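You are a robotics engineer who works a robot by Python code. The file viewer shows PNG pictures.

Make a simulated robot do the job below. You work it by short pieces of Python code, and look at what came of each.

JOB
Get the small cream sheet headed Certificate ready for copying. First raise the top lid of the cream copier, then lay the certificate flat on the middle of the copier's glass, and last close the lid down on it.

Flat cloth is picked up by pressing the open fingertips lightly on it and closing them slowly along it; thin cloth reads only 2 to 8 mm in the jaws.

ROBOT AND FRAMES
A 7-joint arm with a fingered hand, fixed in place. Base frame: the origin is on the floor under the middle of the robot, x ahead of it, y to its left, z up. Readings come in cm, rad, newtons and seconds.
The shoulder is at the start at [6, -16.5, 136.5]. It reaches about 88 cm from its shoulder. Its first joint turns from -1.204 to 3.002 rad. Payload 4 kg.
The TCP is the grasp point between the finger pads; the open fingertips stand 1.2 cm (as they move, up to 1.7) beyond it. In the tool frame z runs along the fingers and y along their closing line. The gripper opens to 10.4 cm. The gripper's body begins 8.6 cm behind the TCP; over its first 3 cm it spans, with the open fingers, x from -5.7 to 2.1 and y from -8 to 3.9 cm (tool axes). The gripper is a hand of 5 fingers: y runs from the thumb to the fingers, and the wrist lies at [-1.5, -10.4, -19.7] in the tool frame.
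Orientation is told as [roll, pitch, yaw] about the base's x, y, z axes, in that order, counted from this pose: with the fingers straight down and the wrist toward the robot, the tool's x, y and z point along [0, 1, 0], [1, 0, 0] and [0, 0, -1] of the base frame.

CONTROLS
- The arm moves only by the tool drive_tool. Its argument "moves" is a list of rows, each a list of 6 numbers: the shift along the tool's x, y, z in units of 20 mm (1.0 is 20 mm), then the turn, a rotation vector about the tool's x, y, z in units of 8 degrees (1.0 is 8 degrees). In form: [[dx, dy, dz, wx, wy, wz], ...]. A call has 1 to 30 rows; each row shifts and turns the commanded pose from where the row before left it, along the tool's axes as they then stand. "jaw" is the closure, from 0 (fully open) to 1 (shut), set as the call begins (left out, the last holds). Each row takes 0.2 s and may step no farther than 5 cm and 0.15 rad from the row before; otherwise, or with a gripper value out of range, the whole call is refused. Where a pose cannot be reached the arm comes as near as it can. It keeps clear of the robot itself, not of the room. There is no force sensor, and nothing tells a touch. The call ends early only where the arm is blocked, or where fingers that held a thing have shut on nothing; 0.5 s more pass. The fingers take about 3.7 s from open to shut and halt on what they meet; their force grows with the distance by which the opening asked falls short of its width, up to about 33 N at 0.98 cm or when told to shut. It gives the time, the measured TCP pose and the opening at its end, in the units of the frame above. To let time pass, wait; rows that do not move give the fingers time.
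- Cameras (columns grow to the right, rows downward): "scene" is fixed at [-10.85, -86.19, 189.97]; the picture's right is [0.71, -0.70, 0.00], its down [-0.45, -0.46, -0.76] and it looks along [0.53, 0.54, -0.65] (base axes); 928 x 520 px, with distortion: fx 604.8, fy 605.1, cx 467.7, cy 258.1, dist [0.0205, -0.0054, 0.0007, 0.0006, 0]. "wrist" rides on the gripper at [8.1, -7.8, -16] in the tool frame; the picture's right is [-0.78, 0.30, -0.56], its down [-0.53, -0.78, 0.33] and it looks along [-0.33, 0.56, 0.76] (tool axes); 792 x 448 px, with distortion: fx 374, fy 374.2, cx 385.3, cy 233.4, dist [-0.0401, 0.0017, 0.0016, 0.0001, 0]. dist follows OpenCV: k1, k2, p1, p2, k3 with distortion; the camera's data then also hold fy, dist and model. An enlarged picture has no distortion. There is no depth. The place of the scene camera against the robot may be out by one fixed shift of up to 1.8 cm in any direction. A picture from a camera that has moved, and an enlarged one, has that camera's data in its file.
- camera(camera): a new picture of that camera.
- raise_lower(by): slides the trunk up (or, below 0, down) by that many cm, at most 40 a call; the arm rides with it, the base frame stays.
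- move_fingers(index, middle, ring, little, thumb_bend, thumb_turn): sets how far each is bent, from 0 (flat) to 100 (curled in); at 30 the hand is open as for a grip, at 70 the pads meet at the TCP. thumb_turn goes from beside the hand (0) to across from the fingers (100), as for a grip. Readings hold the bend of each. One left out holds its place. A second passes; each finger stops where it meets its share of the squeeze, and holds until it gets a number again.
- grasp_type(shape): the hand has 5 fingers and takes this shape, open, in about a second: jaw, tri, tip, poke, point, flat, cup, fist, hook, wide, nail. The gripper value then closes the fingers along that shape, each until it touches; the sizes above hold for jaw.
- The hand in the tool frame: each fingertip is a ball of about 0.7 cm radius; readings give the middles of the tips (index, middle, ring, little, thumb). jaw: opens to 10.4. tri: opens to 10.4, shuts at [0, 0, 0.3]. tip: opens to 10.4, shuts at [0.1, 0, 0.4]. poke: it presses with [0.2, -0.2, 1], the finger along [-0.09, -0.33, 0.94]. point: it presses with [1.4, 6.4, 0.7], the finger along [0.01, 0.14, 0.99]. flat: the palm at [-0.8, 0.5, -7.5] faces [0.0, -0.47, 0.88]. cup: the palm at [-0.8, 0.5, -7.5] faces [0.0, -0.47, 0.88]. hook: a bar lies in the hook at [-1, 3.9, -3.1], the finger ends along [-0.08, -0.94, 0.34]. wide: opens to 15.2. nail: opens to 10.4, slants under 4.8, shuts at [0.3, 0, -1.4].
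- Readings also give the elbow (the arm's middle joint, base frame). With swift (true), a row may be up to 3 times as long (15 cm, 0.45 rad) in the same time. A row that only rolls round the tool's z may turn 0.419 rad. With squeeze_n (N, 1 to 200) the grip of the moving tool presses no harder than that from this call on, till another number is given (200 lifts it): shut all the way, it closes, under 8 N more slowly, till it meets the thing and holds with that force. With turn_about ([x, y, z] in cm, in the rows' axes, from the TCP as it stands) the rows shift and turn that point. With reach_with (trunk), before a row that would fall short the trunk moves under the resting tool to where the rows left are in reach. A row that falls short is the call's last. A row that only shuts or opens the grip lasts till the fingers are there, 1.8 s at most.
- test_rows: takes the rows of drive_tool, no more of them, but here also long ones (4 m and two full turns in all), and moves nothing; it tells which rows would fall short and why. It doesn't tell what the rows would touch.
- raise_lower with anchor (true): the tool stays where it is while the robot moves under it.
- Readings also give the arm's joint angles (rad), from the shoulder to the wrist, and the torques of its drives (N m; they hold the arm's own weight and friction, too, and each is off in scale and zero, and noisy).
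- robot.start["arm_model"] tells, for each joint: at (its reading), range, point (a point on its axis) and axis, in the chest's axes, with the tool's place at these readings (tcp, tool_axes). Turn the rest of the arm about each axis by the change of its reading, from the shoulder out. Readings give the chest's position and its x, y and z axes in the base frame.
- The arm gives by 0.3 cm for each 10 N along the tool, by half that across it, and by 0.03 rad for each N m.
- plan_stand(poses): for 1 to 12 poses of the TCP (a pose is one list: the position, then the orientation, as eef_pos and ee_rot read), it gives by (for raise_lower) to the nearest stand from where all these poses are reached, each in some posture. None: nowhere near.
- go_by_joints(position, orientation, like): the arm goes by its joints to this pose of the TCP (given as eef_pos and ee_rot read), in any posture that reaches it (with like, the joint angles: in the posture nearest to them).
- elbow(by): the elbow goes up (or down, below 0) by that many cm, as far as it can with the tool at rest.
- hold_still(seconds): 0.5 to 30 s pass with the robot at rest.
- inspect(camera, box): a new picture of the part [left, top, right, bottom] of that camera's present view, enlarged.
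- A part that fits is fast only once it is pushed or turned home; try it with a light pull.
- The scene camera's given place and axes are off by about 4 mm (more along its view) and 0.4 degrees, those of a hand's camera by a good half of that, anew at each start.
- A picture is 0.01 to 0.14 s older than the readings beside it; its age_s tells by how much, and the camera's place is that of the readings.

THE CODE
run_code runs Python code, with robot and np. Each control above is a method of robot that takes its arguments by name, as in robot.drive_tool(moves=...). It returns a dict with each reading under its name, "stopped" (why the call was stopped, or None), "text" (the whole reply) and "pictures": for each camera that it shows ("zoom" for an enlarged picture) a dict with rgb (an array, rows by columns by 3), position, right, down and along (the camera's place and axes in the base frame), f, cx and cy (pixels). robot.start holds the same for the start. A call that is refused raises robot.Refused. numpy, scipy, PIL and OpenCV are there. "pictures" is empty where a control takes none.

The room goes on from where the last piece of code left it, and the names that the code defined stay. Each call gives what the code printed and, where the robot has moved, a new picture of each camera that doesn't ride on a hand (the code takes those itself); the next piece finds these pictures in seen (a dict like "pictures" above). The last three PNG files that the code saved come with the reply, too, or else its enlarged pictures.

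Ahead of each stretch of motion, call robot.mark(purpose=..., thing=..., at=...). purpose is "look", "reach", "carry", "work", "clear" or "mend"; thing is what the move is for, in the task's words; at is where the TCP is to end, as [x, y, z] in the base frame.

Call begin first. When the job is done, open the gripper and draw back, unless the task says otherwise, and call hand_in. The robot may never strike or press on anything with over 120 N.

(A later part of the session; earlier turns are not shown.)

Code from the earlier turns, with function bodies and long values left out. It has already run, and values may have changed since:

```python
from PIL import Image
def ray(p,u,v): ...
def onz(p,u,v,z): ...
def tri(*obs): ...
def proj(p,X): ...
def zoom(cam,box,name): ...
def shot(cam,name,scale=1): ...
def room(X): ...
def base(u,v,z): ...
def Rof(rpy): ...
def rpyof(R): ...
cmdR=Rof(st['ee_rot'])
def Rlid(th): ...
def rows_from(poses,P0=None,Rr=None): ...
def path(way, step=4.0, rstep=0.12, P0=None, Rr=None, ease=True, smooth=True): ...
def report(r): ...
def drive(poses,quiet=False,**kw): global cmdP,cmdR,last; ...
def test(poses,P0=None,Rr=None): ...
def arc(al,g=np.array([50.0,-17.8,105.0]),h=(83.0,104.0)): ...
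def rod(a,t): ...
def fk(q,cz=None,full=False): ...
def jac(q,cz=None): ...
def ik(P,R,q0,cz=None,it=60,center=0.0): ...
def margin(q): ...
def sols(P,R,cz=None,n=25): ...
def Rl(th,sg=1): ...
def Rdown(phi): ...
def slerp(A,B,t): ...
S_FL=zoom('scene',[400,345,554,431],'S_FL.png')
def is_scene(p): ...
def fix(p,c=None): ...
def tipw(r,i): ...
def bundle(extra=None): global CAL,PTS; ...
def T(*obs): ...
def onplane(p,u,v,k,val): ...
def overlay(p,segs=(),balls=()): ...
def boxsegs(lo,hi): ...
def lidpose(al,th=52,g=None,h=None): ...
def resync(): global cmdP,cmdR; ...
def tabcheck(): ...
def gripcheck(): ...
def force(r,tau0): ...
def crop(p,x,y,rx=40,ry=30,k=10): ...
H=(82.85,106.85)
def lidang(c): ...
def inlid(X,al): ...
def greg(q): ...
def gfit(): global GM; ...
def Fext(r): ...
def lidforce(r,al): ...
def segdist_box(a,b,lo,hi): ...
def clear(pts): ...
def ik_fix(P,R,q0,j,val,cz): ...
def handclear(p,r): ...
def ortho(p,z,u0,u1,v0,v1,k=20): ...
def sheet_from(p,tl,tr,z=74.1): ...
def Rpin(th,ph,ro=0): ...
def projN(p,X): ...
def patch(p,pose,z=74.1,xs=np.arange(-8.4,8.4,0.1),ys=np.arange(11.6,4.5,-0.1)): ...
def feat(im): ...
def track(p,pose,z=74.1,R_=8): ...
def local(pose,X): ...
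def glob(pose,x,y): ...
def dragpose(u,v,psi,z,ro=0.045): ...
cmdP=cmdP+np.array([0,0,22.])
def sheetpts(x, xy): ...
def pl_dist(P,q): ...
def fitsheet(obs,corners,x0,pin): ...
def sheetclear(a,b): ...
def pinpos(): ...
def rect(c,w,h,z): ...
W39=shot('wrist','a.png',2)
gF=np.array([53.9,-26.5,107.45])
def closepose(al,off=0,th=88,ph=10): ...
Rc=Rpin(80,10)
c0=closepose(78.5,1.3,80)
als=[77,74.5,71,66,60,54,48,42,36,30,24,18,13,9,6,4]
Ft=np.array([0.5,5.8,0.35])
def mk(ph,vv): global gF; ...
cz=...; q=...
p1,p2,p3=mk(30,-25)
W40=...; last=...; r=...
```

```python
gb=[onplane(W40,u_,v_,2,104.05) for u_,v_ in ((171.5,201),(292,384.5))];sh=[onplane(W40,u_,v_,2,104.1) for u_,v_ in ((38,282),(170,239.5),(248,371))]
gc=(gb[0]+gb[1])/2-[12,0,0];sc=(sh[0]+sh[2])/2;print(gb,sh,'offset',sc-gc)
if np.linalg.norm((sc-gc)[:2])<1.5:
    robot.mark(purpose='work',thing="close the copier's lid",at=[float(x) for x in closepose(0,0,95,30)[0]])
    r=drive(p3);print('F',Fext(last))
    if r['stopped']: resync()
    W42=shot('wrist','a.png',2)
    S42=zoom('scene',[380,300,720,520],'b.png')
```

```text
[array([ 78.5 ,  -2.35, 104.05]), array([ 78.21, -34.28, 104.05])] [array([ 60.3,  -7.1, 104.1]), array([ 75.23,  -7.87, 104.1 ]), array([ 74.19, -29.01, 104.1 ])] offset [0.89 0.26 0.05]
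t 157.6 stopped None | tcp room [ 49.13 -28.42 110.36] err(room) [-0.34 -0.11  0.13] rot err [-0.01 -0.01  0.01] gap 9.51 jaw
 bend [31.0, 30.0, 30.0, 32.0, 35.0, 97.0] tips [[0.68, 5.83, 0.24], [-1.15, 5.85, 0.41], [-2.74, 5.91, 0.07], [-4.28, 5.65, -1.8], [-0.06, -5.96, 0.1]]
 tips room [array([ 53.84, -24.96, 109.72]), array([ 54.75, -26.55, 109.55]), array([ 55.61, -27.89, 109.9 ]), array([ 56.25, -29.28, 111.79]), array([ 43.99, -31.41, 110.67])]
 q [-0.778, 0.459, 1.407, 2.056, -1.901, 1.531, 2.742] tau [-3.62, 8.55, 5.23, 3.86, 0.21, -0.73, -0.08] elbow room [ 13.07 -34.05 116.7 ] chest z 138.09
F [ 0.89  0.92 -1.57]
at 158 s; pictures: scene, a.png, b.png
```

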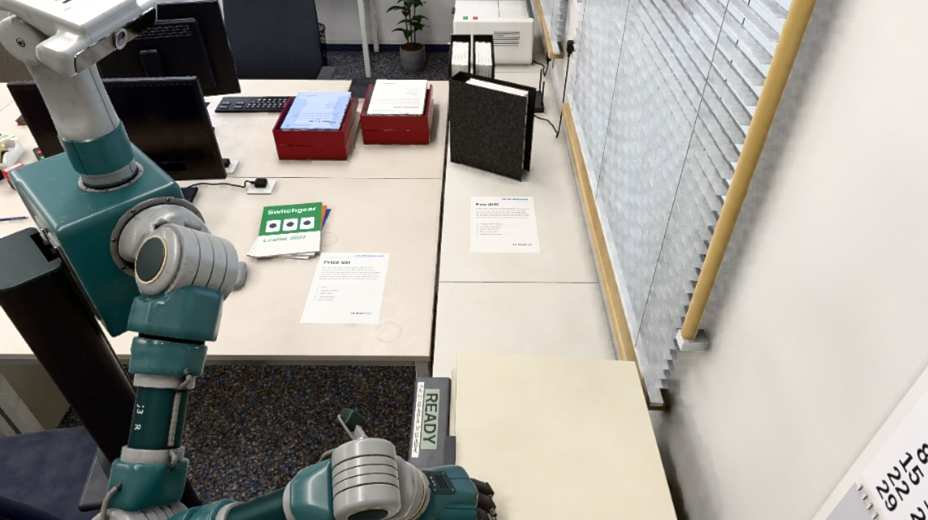

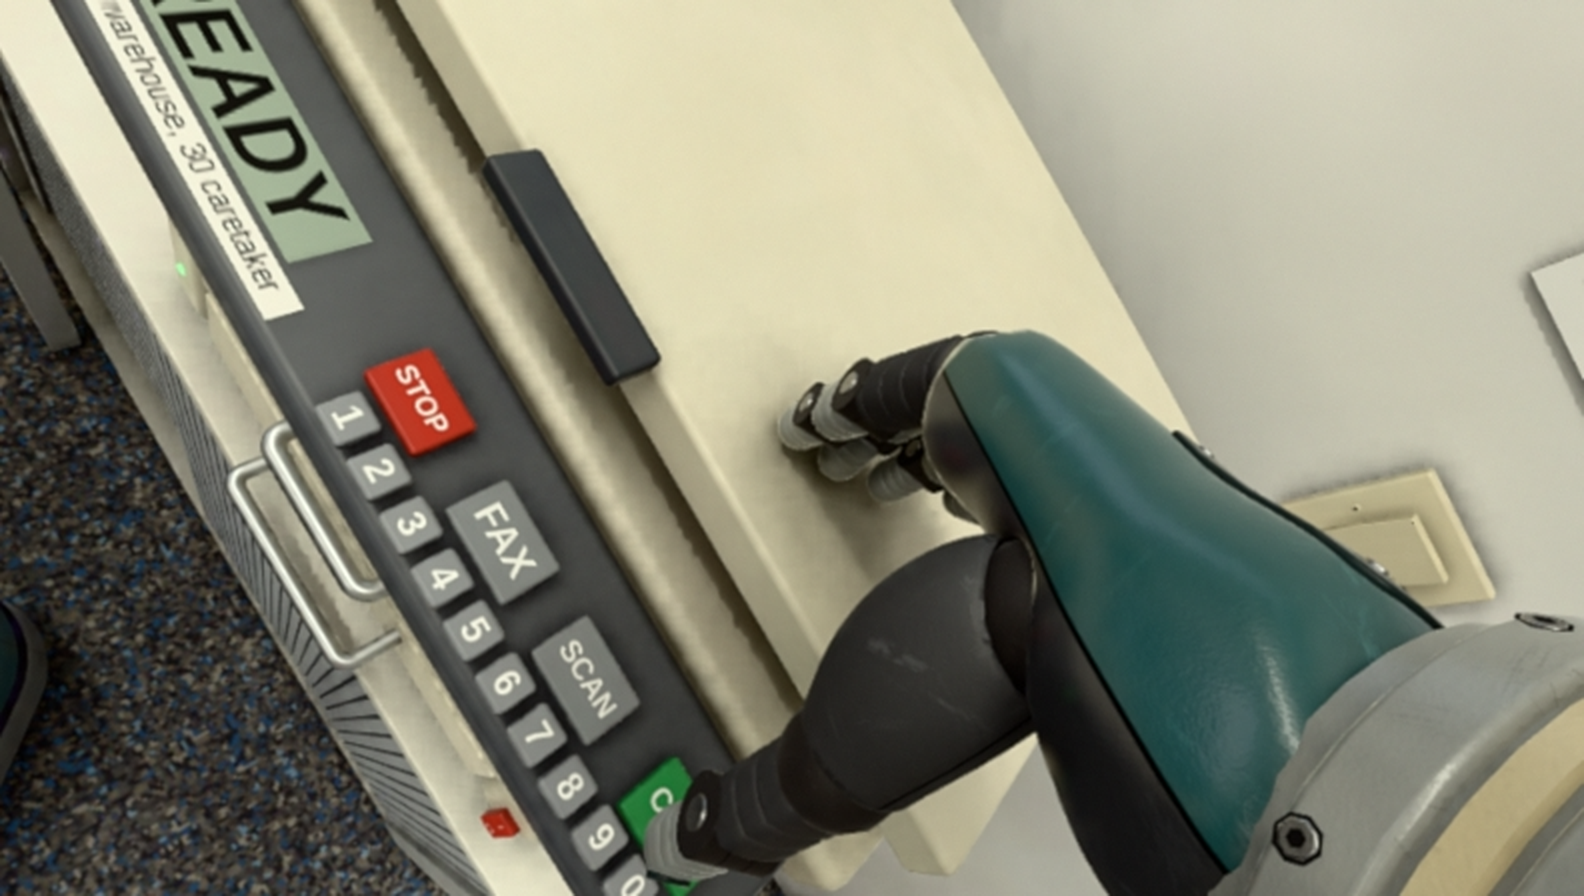

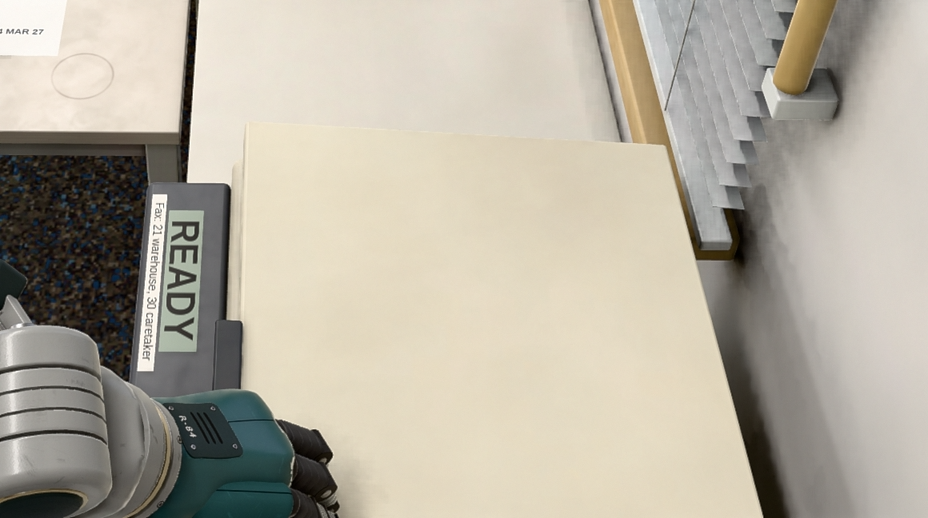

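```python
c=onplane(S42,247,123,1,2.8);print(c,lidang(c))
P0=cmdP.copy();Rr=cmdR.copy()
r=drive([(P0+base(0,0,-d),Rr) for d in (0.6,1.3,1.9,2.35,2.6,2.75)]);print('F',Fext(last))
if r['stopped']: resync()
F2=zoom('scene',[400,345,554,431],'t.png')
Image.fromarray(np.hstack([crop(S_FL,345,120,50,50,7),crop(F2,345,120,50,50,7)])).save('b.png')
W43=shot('wrist','a.png',2)
```

```text
[ 51.23   2.8  109.04] (np.float64(3.954739090052563), np.float64(31.699789889533562))
t 161.9 stopped None | tcp room [ 49.14 -28.51 107.96] err(room) [-0.34 -0.2   0.48] rot err [-0.03 -0.01  0.  ] gap 9.46 jaw
 bend [31.0, 30.0, 30.0, 32.0, 35.0, 97.0] tips [[0.68, 5.83, 0.24], [-1.18, 5.95, 0.28], [-2.74, 5.91, 0.07], [-4.28, 5.65, -1.8], [-0.06, -5.96, 0.1]]
 tips room [array([ 53.84, -25.03, 107.44]), array([ 54.87, -26.59, 107.41]), array([ 55.62, -27.96, 107.64]), array([ 56.23, -29.36, 109.54]), array([ 44.  , -31.53, 108.14])]
 q [-0.759, 0.414, 1.361, 2.033, -1.93, 1.471, 2.684] tau [-4.7, 5.94, 2.72, 1.33, -0.3, 0.25, -0.22] elbow room [ 12.09 -33.37 115.75] chest z 138.19
F [  0.33   0.2  -11.72]
at 162 s; pictures: scene, t.png, b.png, a.png
```

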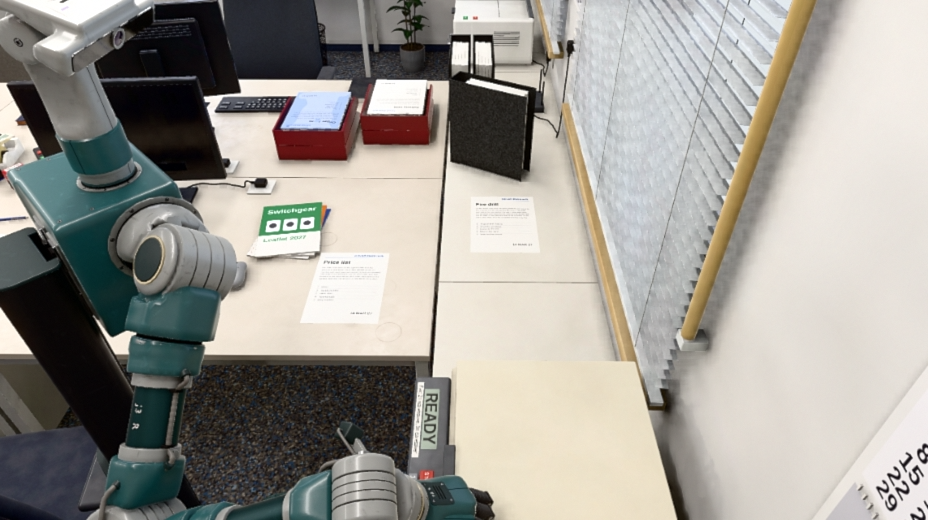

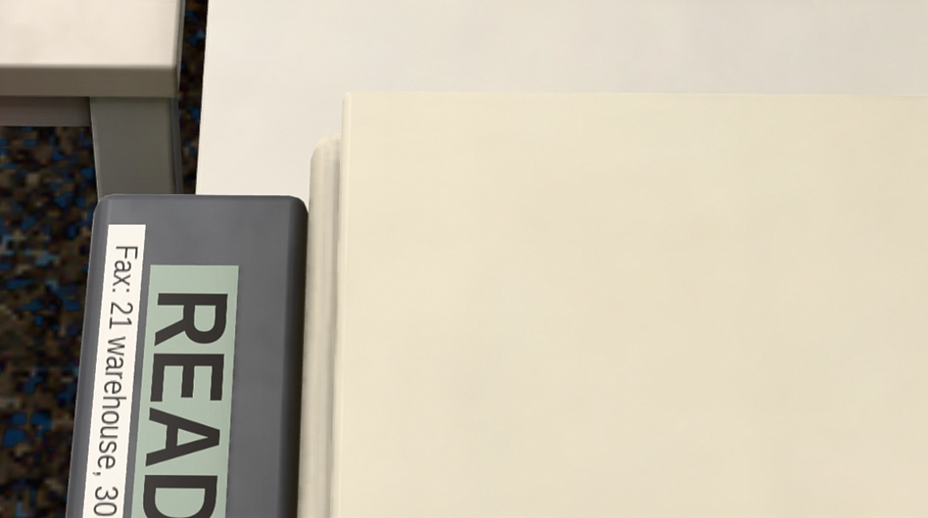

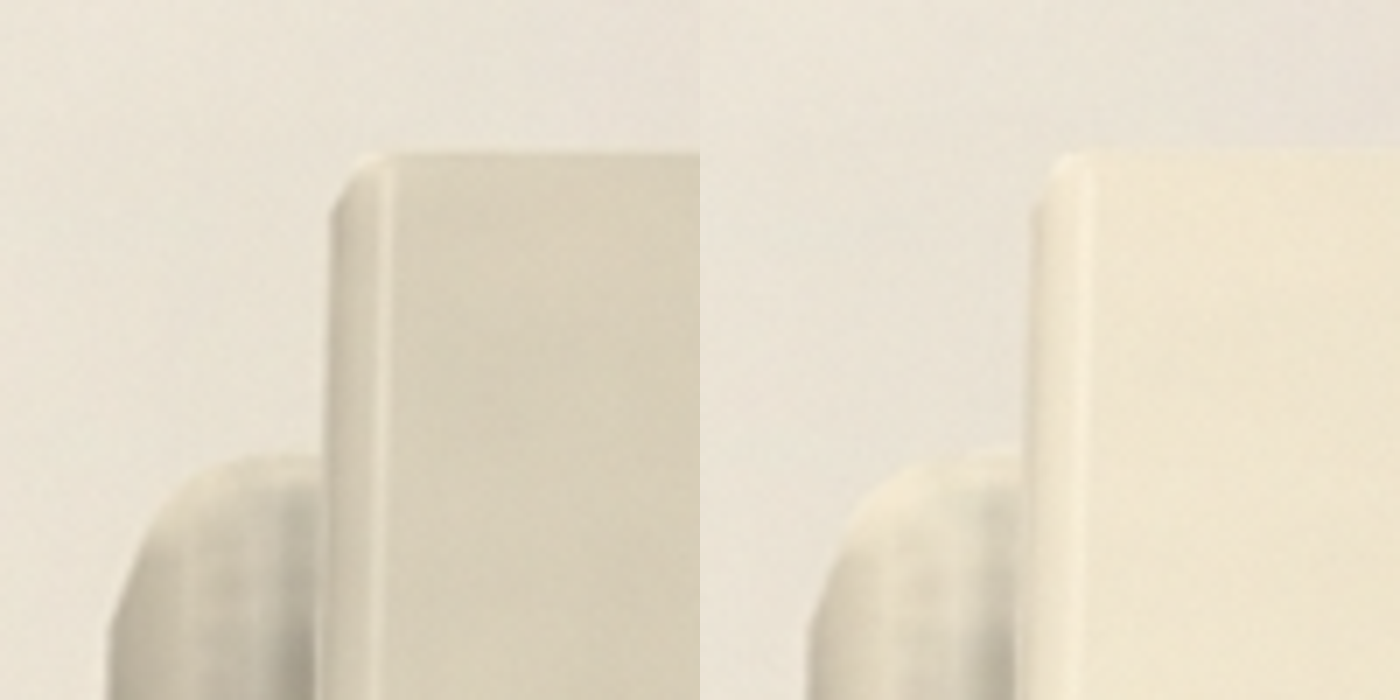

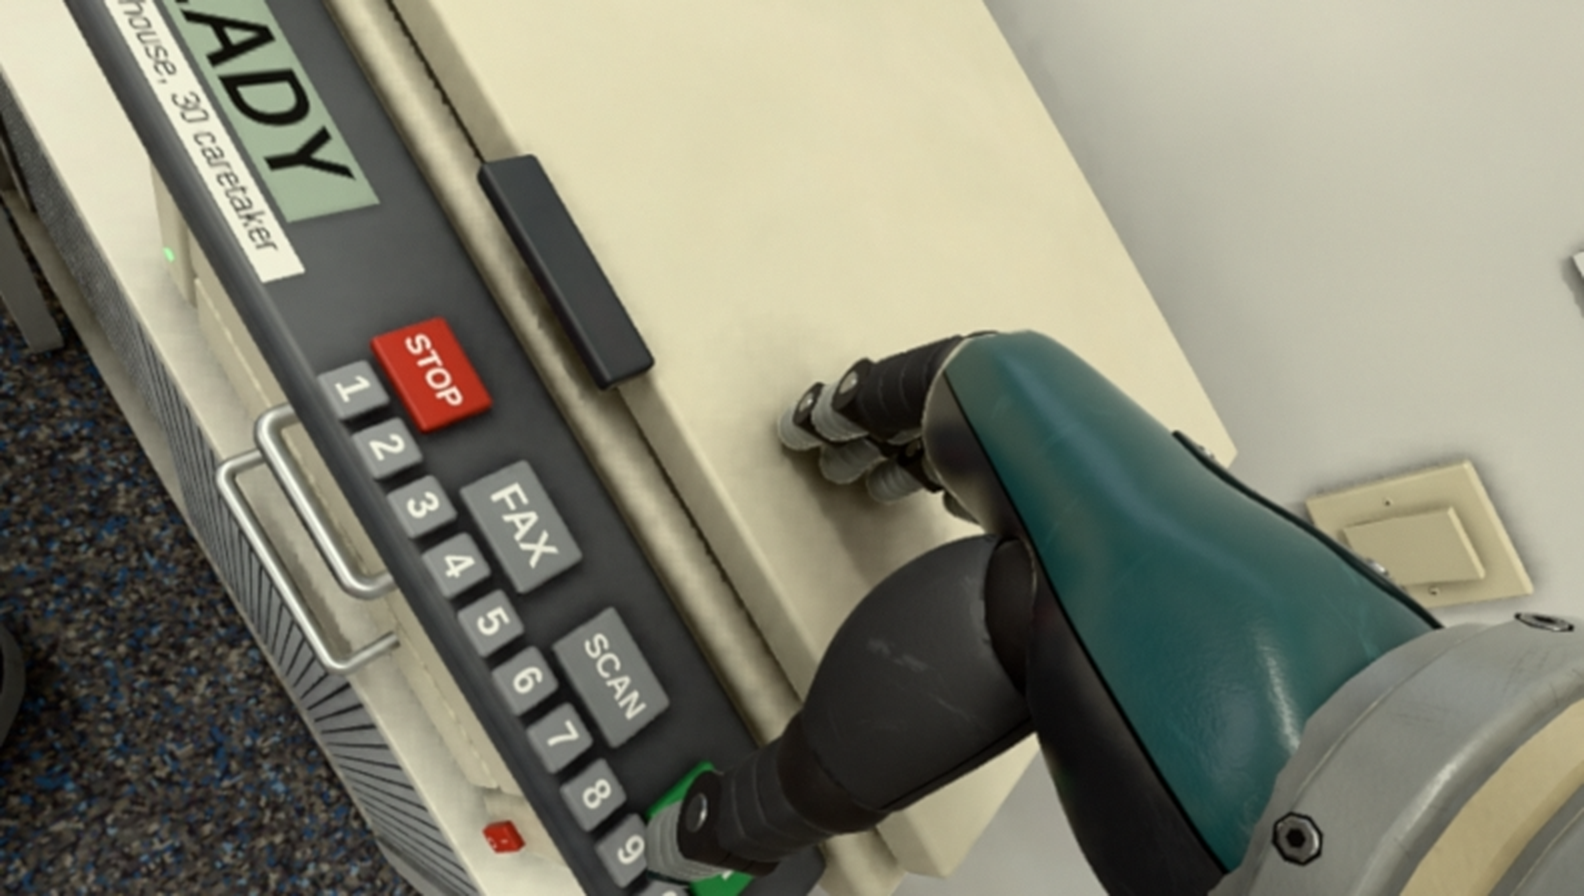

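```python
end=(base(48,-29.5,126),Rpin(85,32))
pp=path([(cmdP+base(0,0,5),cmdR),end],step=3.5);t=test(pp)
robot.mark(purpose='clear',thing="the copier's lid",at=[float(x) for x in end[0]])
if 'every row is in reach' in t:
    r=drive(pp,jaw=0.0)
F3=zoom('scene',[400,345,554,431],'t.png')
Image.fromarray(np.hstack([crop(S_FL,345,120,50,50,5),crop(F3,345,120,50,50,5)])).save('b.png')
W44=shot('wrist','a.png',2)
```

```text
every row is in reach
fingertips at the last pose, as now bent (base frame): [[19.1, -55.2, 126.3], [18.6, -56.8, 126.2], [18.3, -58.5, 126.6], [17.5, -59.9, 128.4], [7.4, -53.2, 125.5]]
t 166.3 stopped None | tcp room [ 47.5  -29.66 126.09] err(room) [-0.5  -0.16  0.09] rot err [-0.   -0.01  0.01] gap 9.51 jaw
 bend [31.0, 30.0, 30.0, 32.0, 35.0, 97.0] tips [[0.68, 5.83, 0.24], [-1.06, 5.82, 0.44], [-2.74, 5.91, 0.07], [-4.28, 5.65, -1.8], [-0.06, -5.96, 0.1]]
 tips room [array([ 52.11, -26.02, 126.36]), array([ 53.03, -27.5 , 126.17]), array([ 53.96, -28.9 , 126.55]), array([ 54.4 , -30.43, 128.4 ]), array([ 42.48, -32.81, 125.47])]
 q [-0.829, 0.628, 1.848, 2.073, -1.585, 1.765, 2.847] tau [-4.67, 8.63, 4.58, 1.3, 0.16, -0.96, -0.09] elbow room [ 16.88 -36.86 120.76] chest z 138.01
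at 167 s; pictures: scene, t.png, b.png, a.png
```

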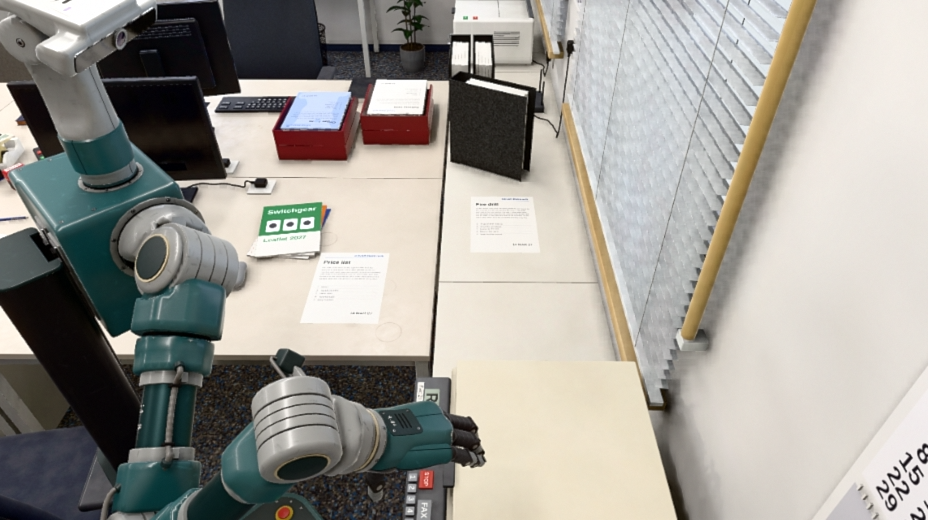

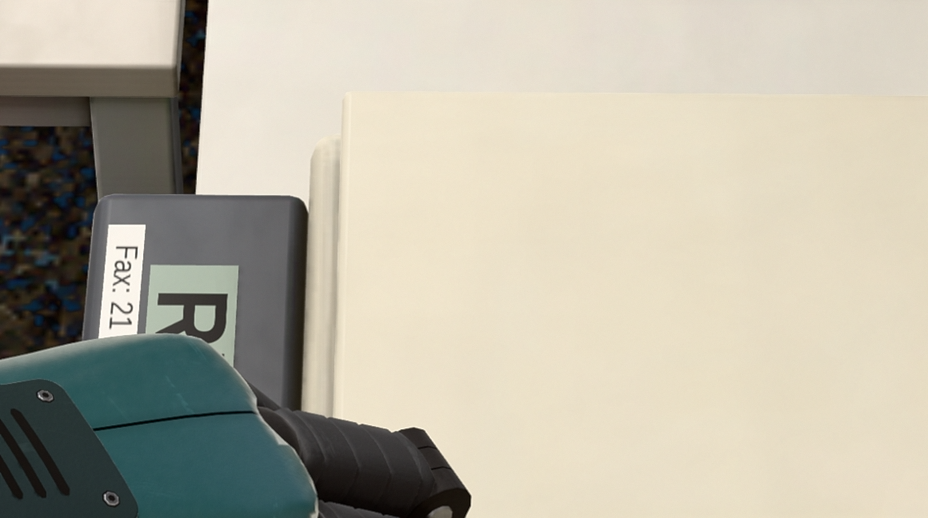

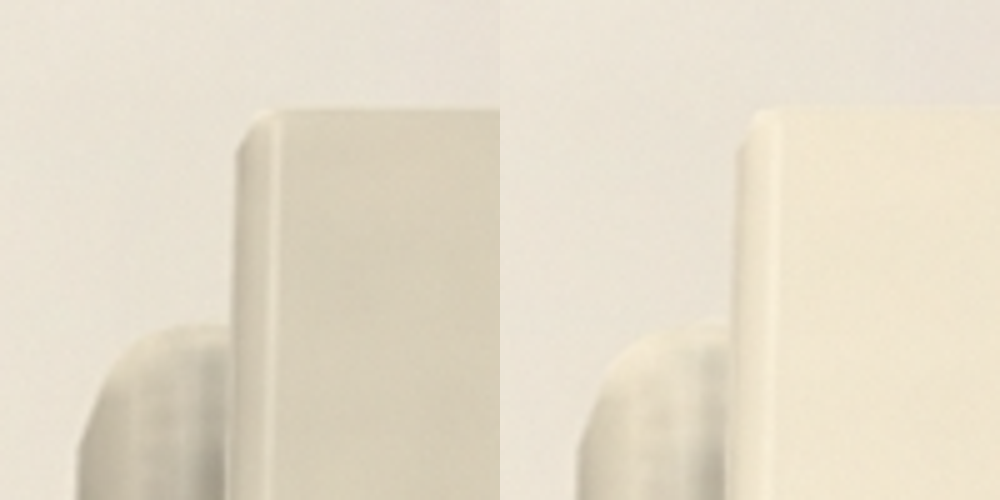

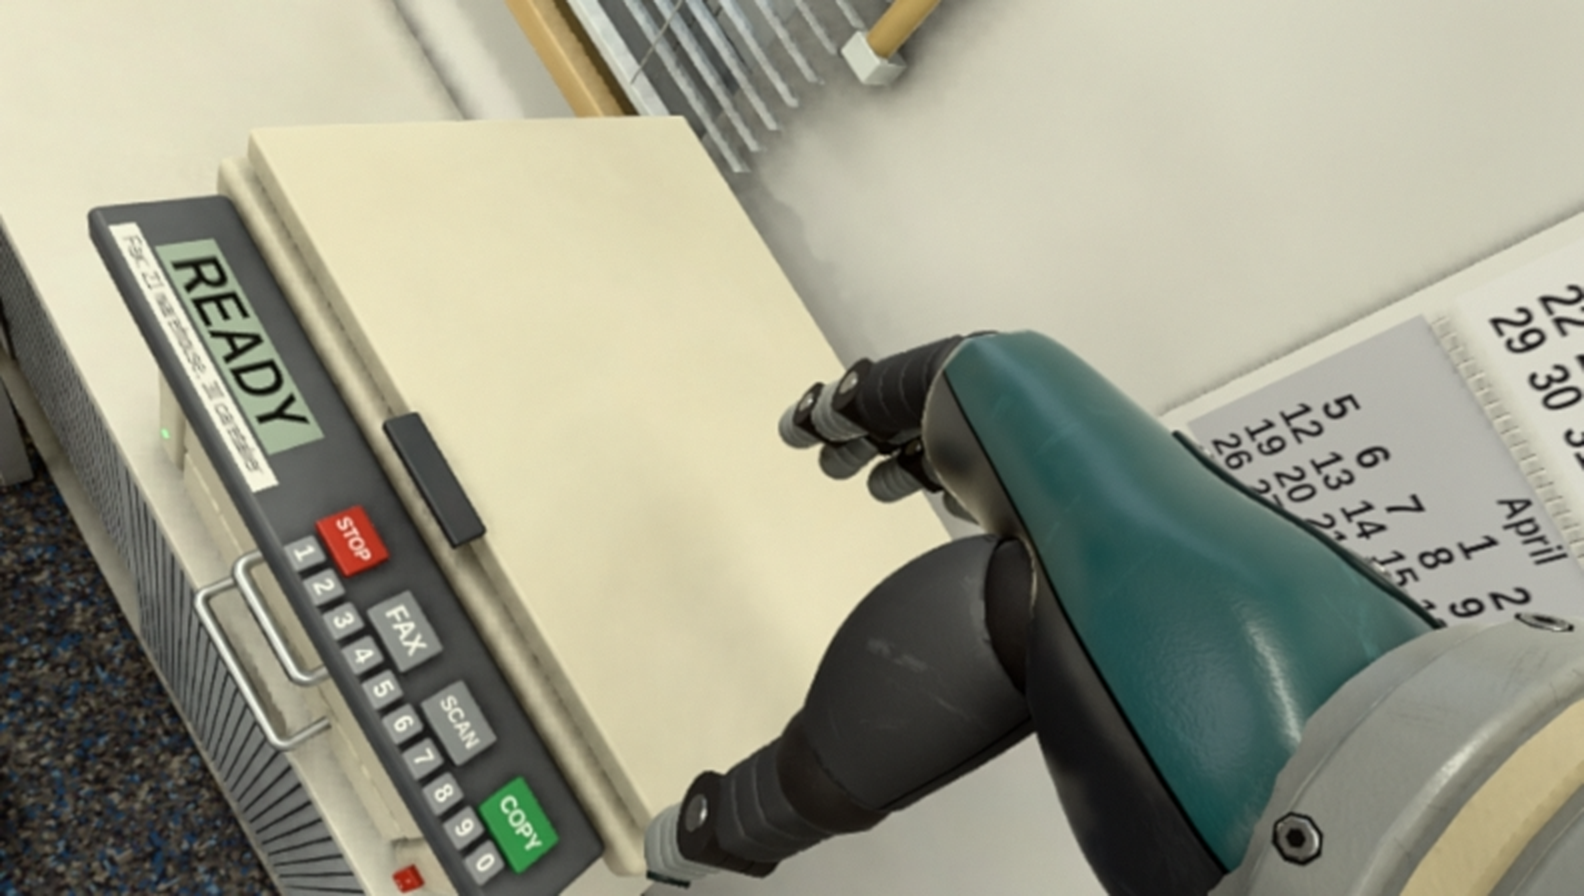

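Request:
hand_in()

```text
Handed in.
```

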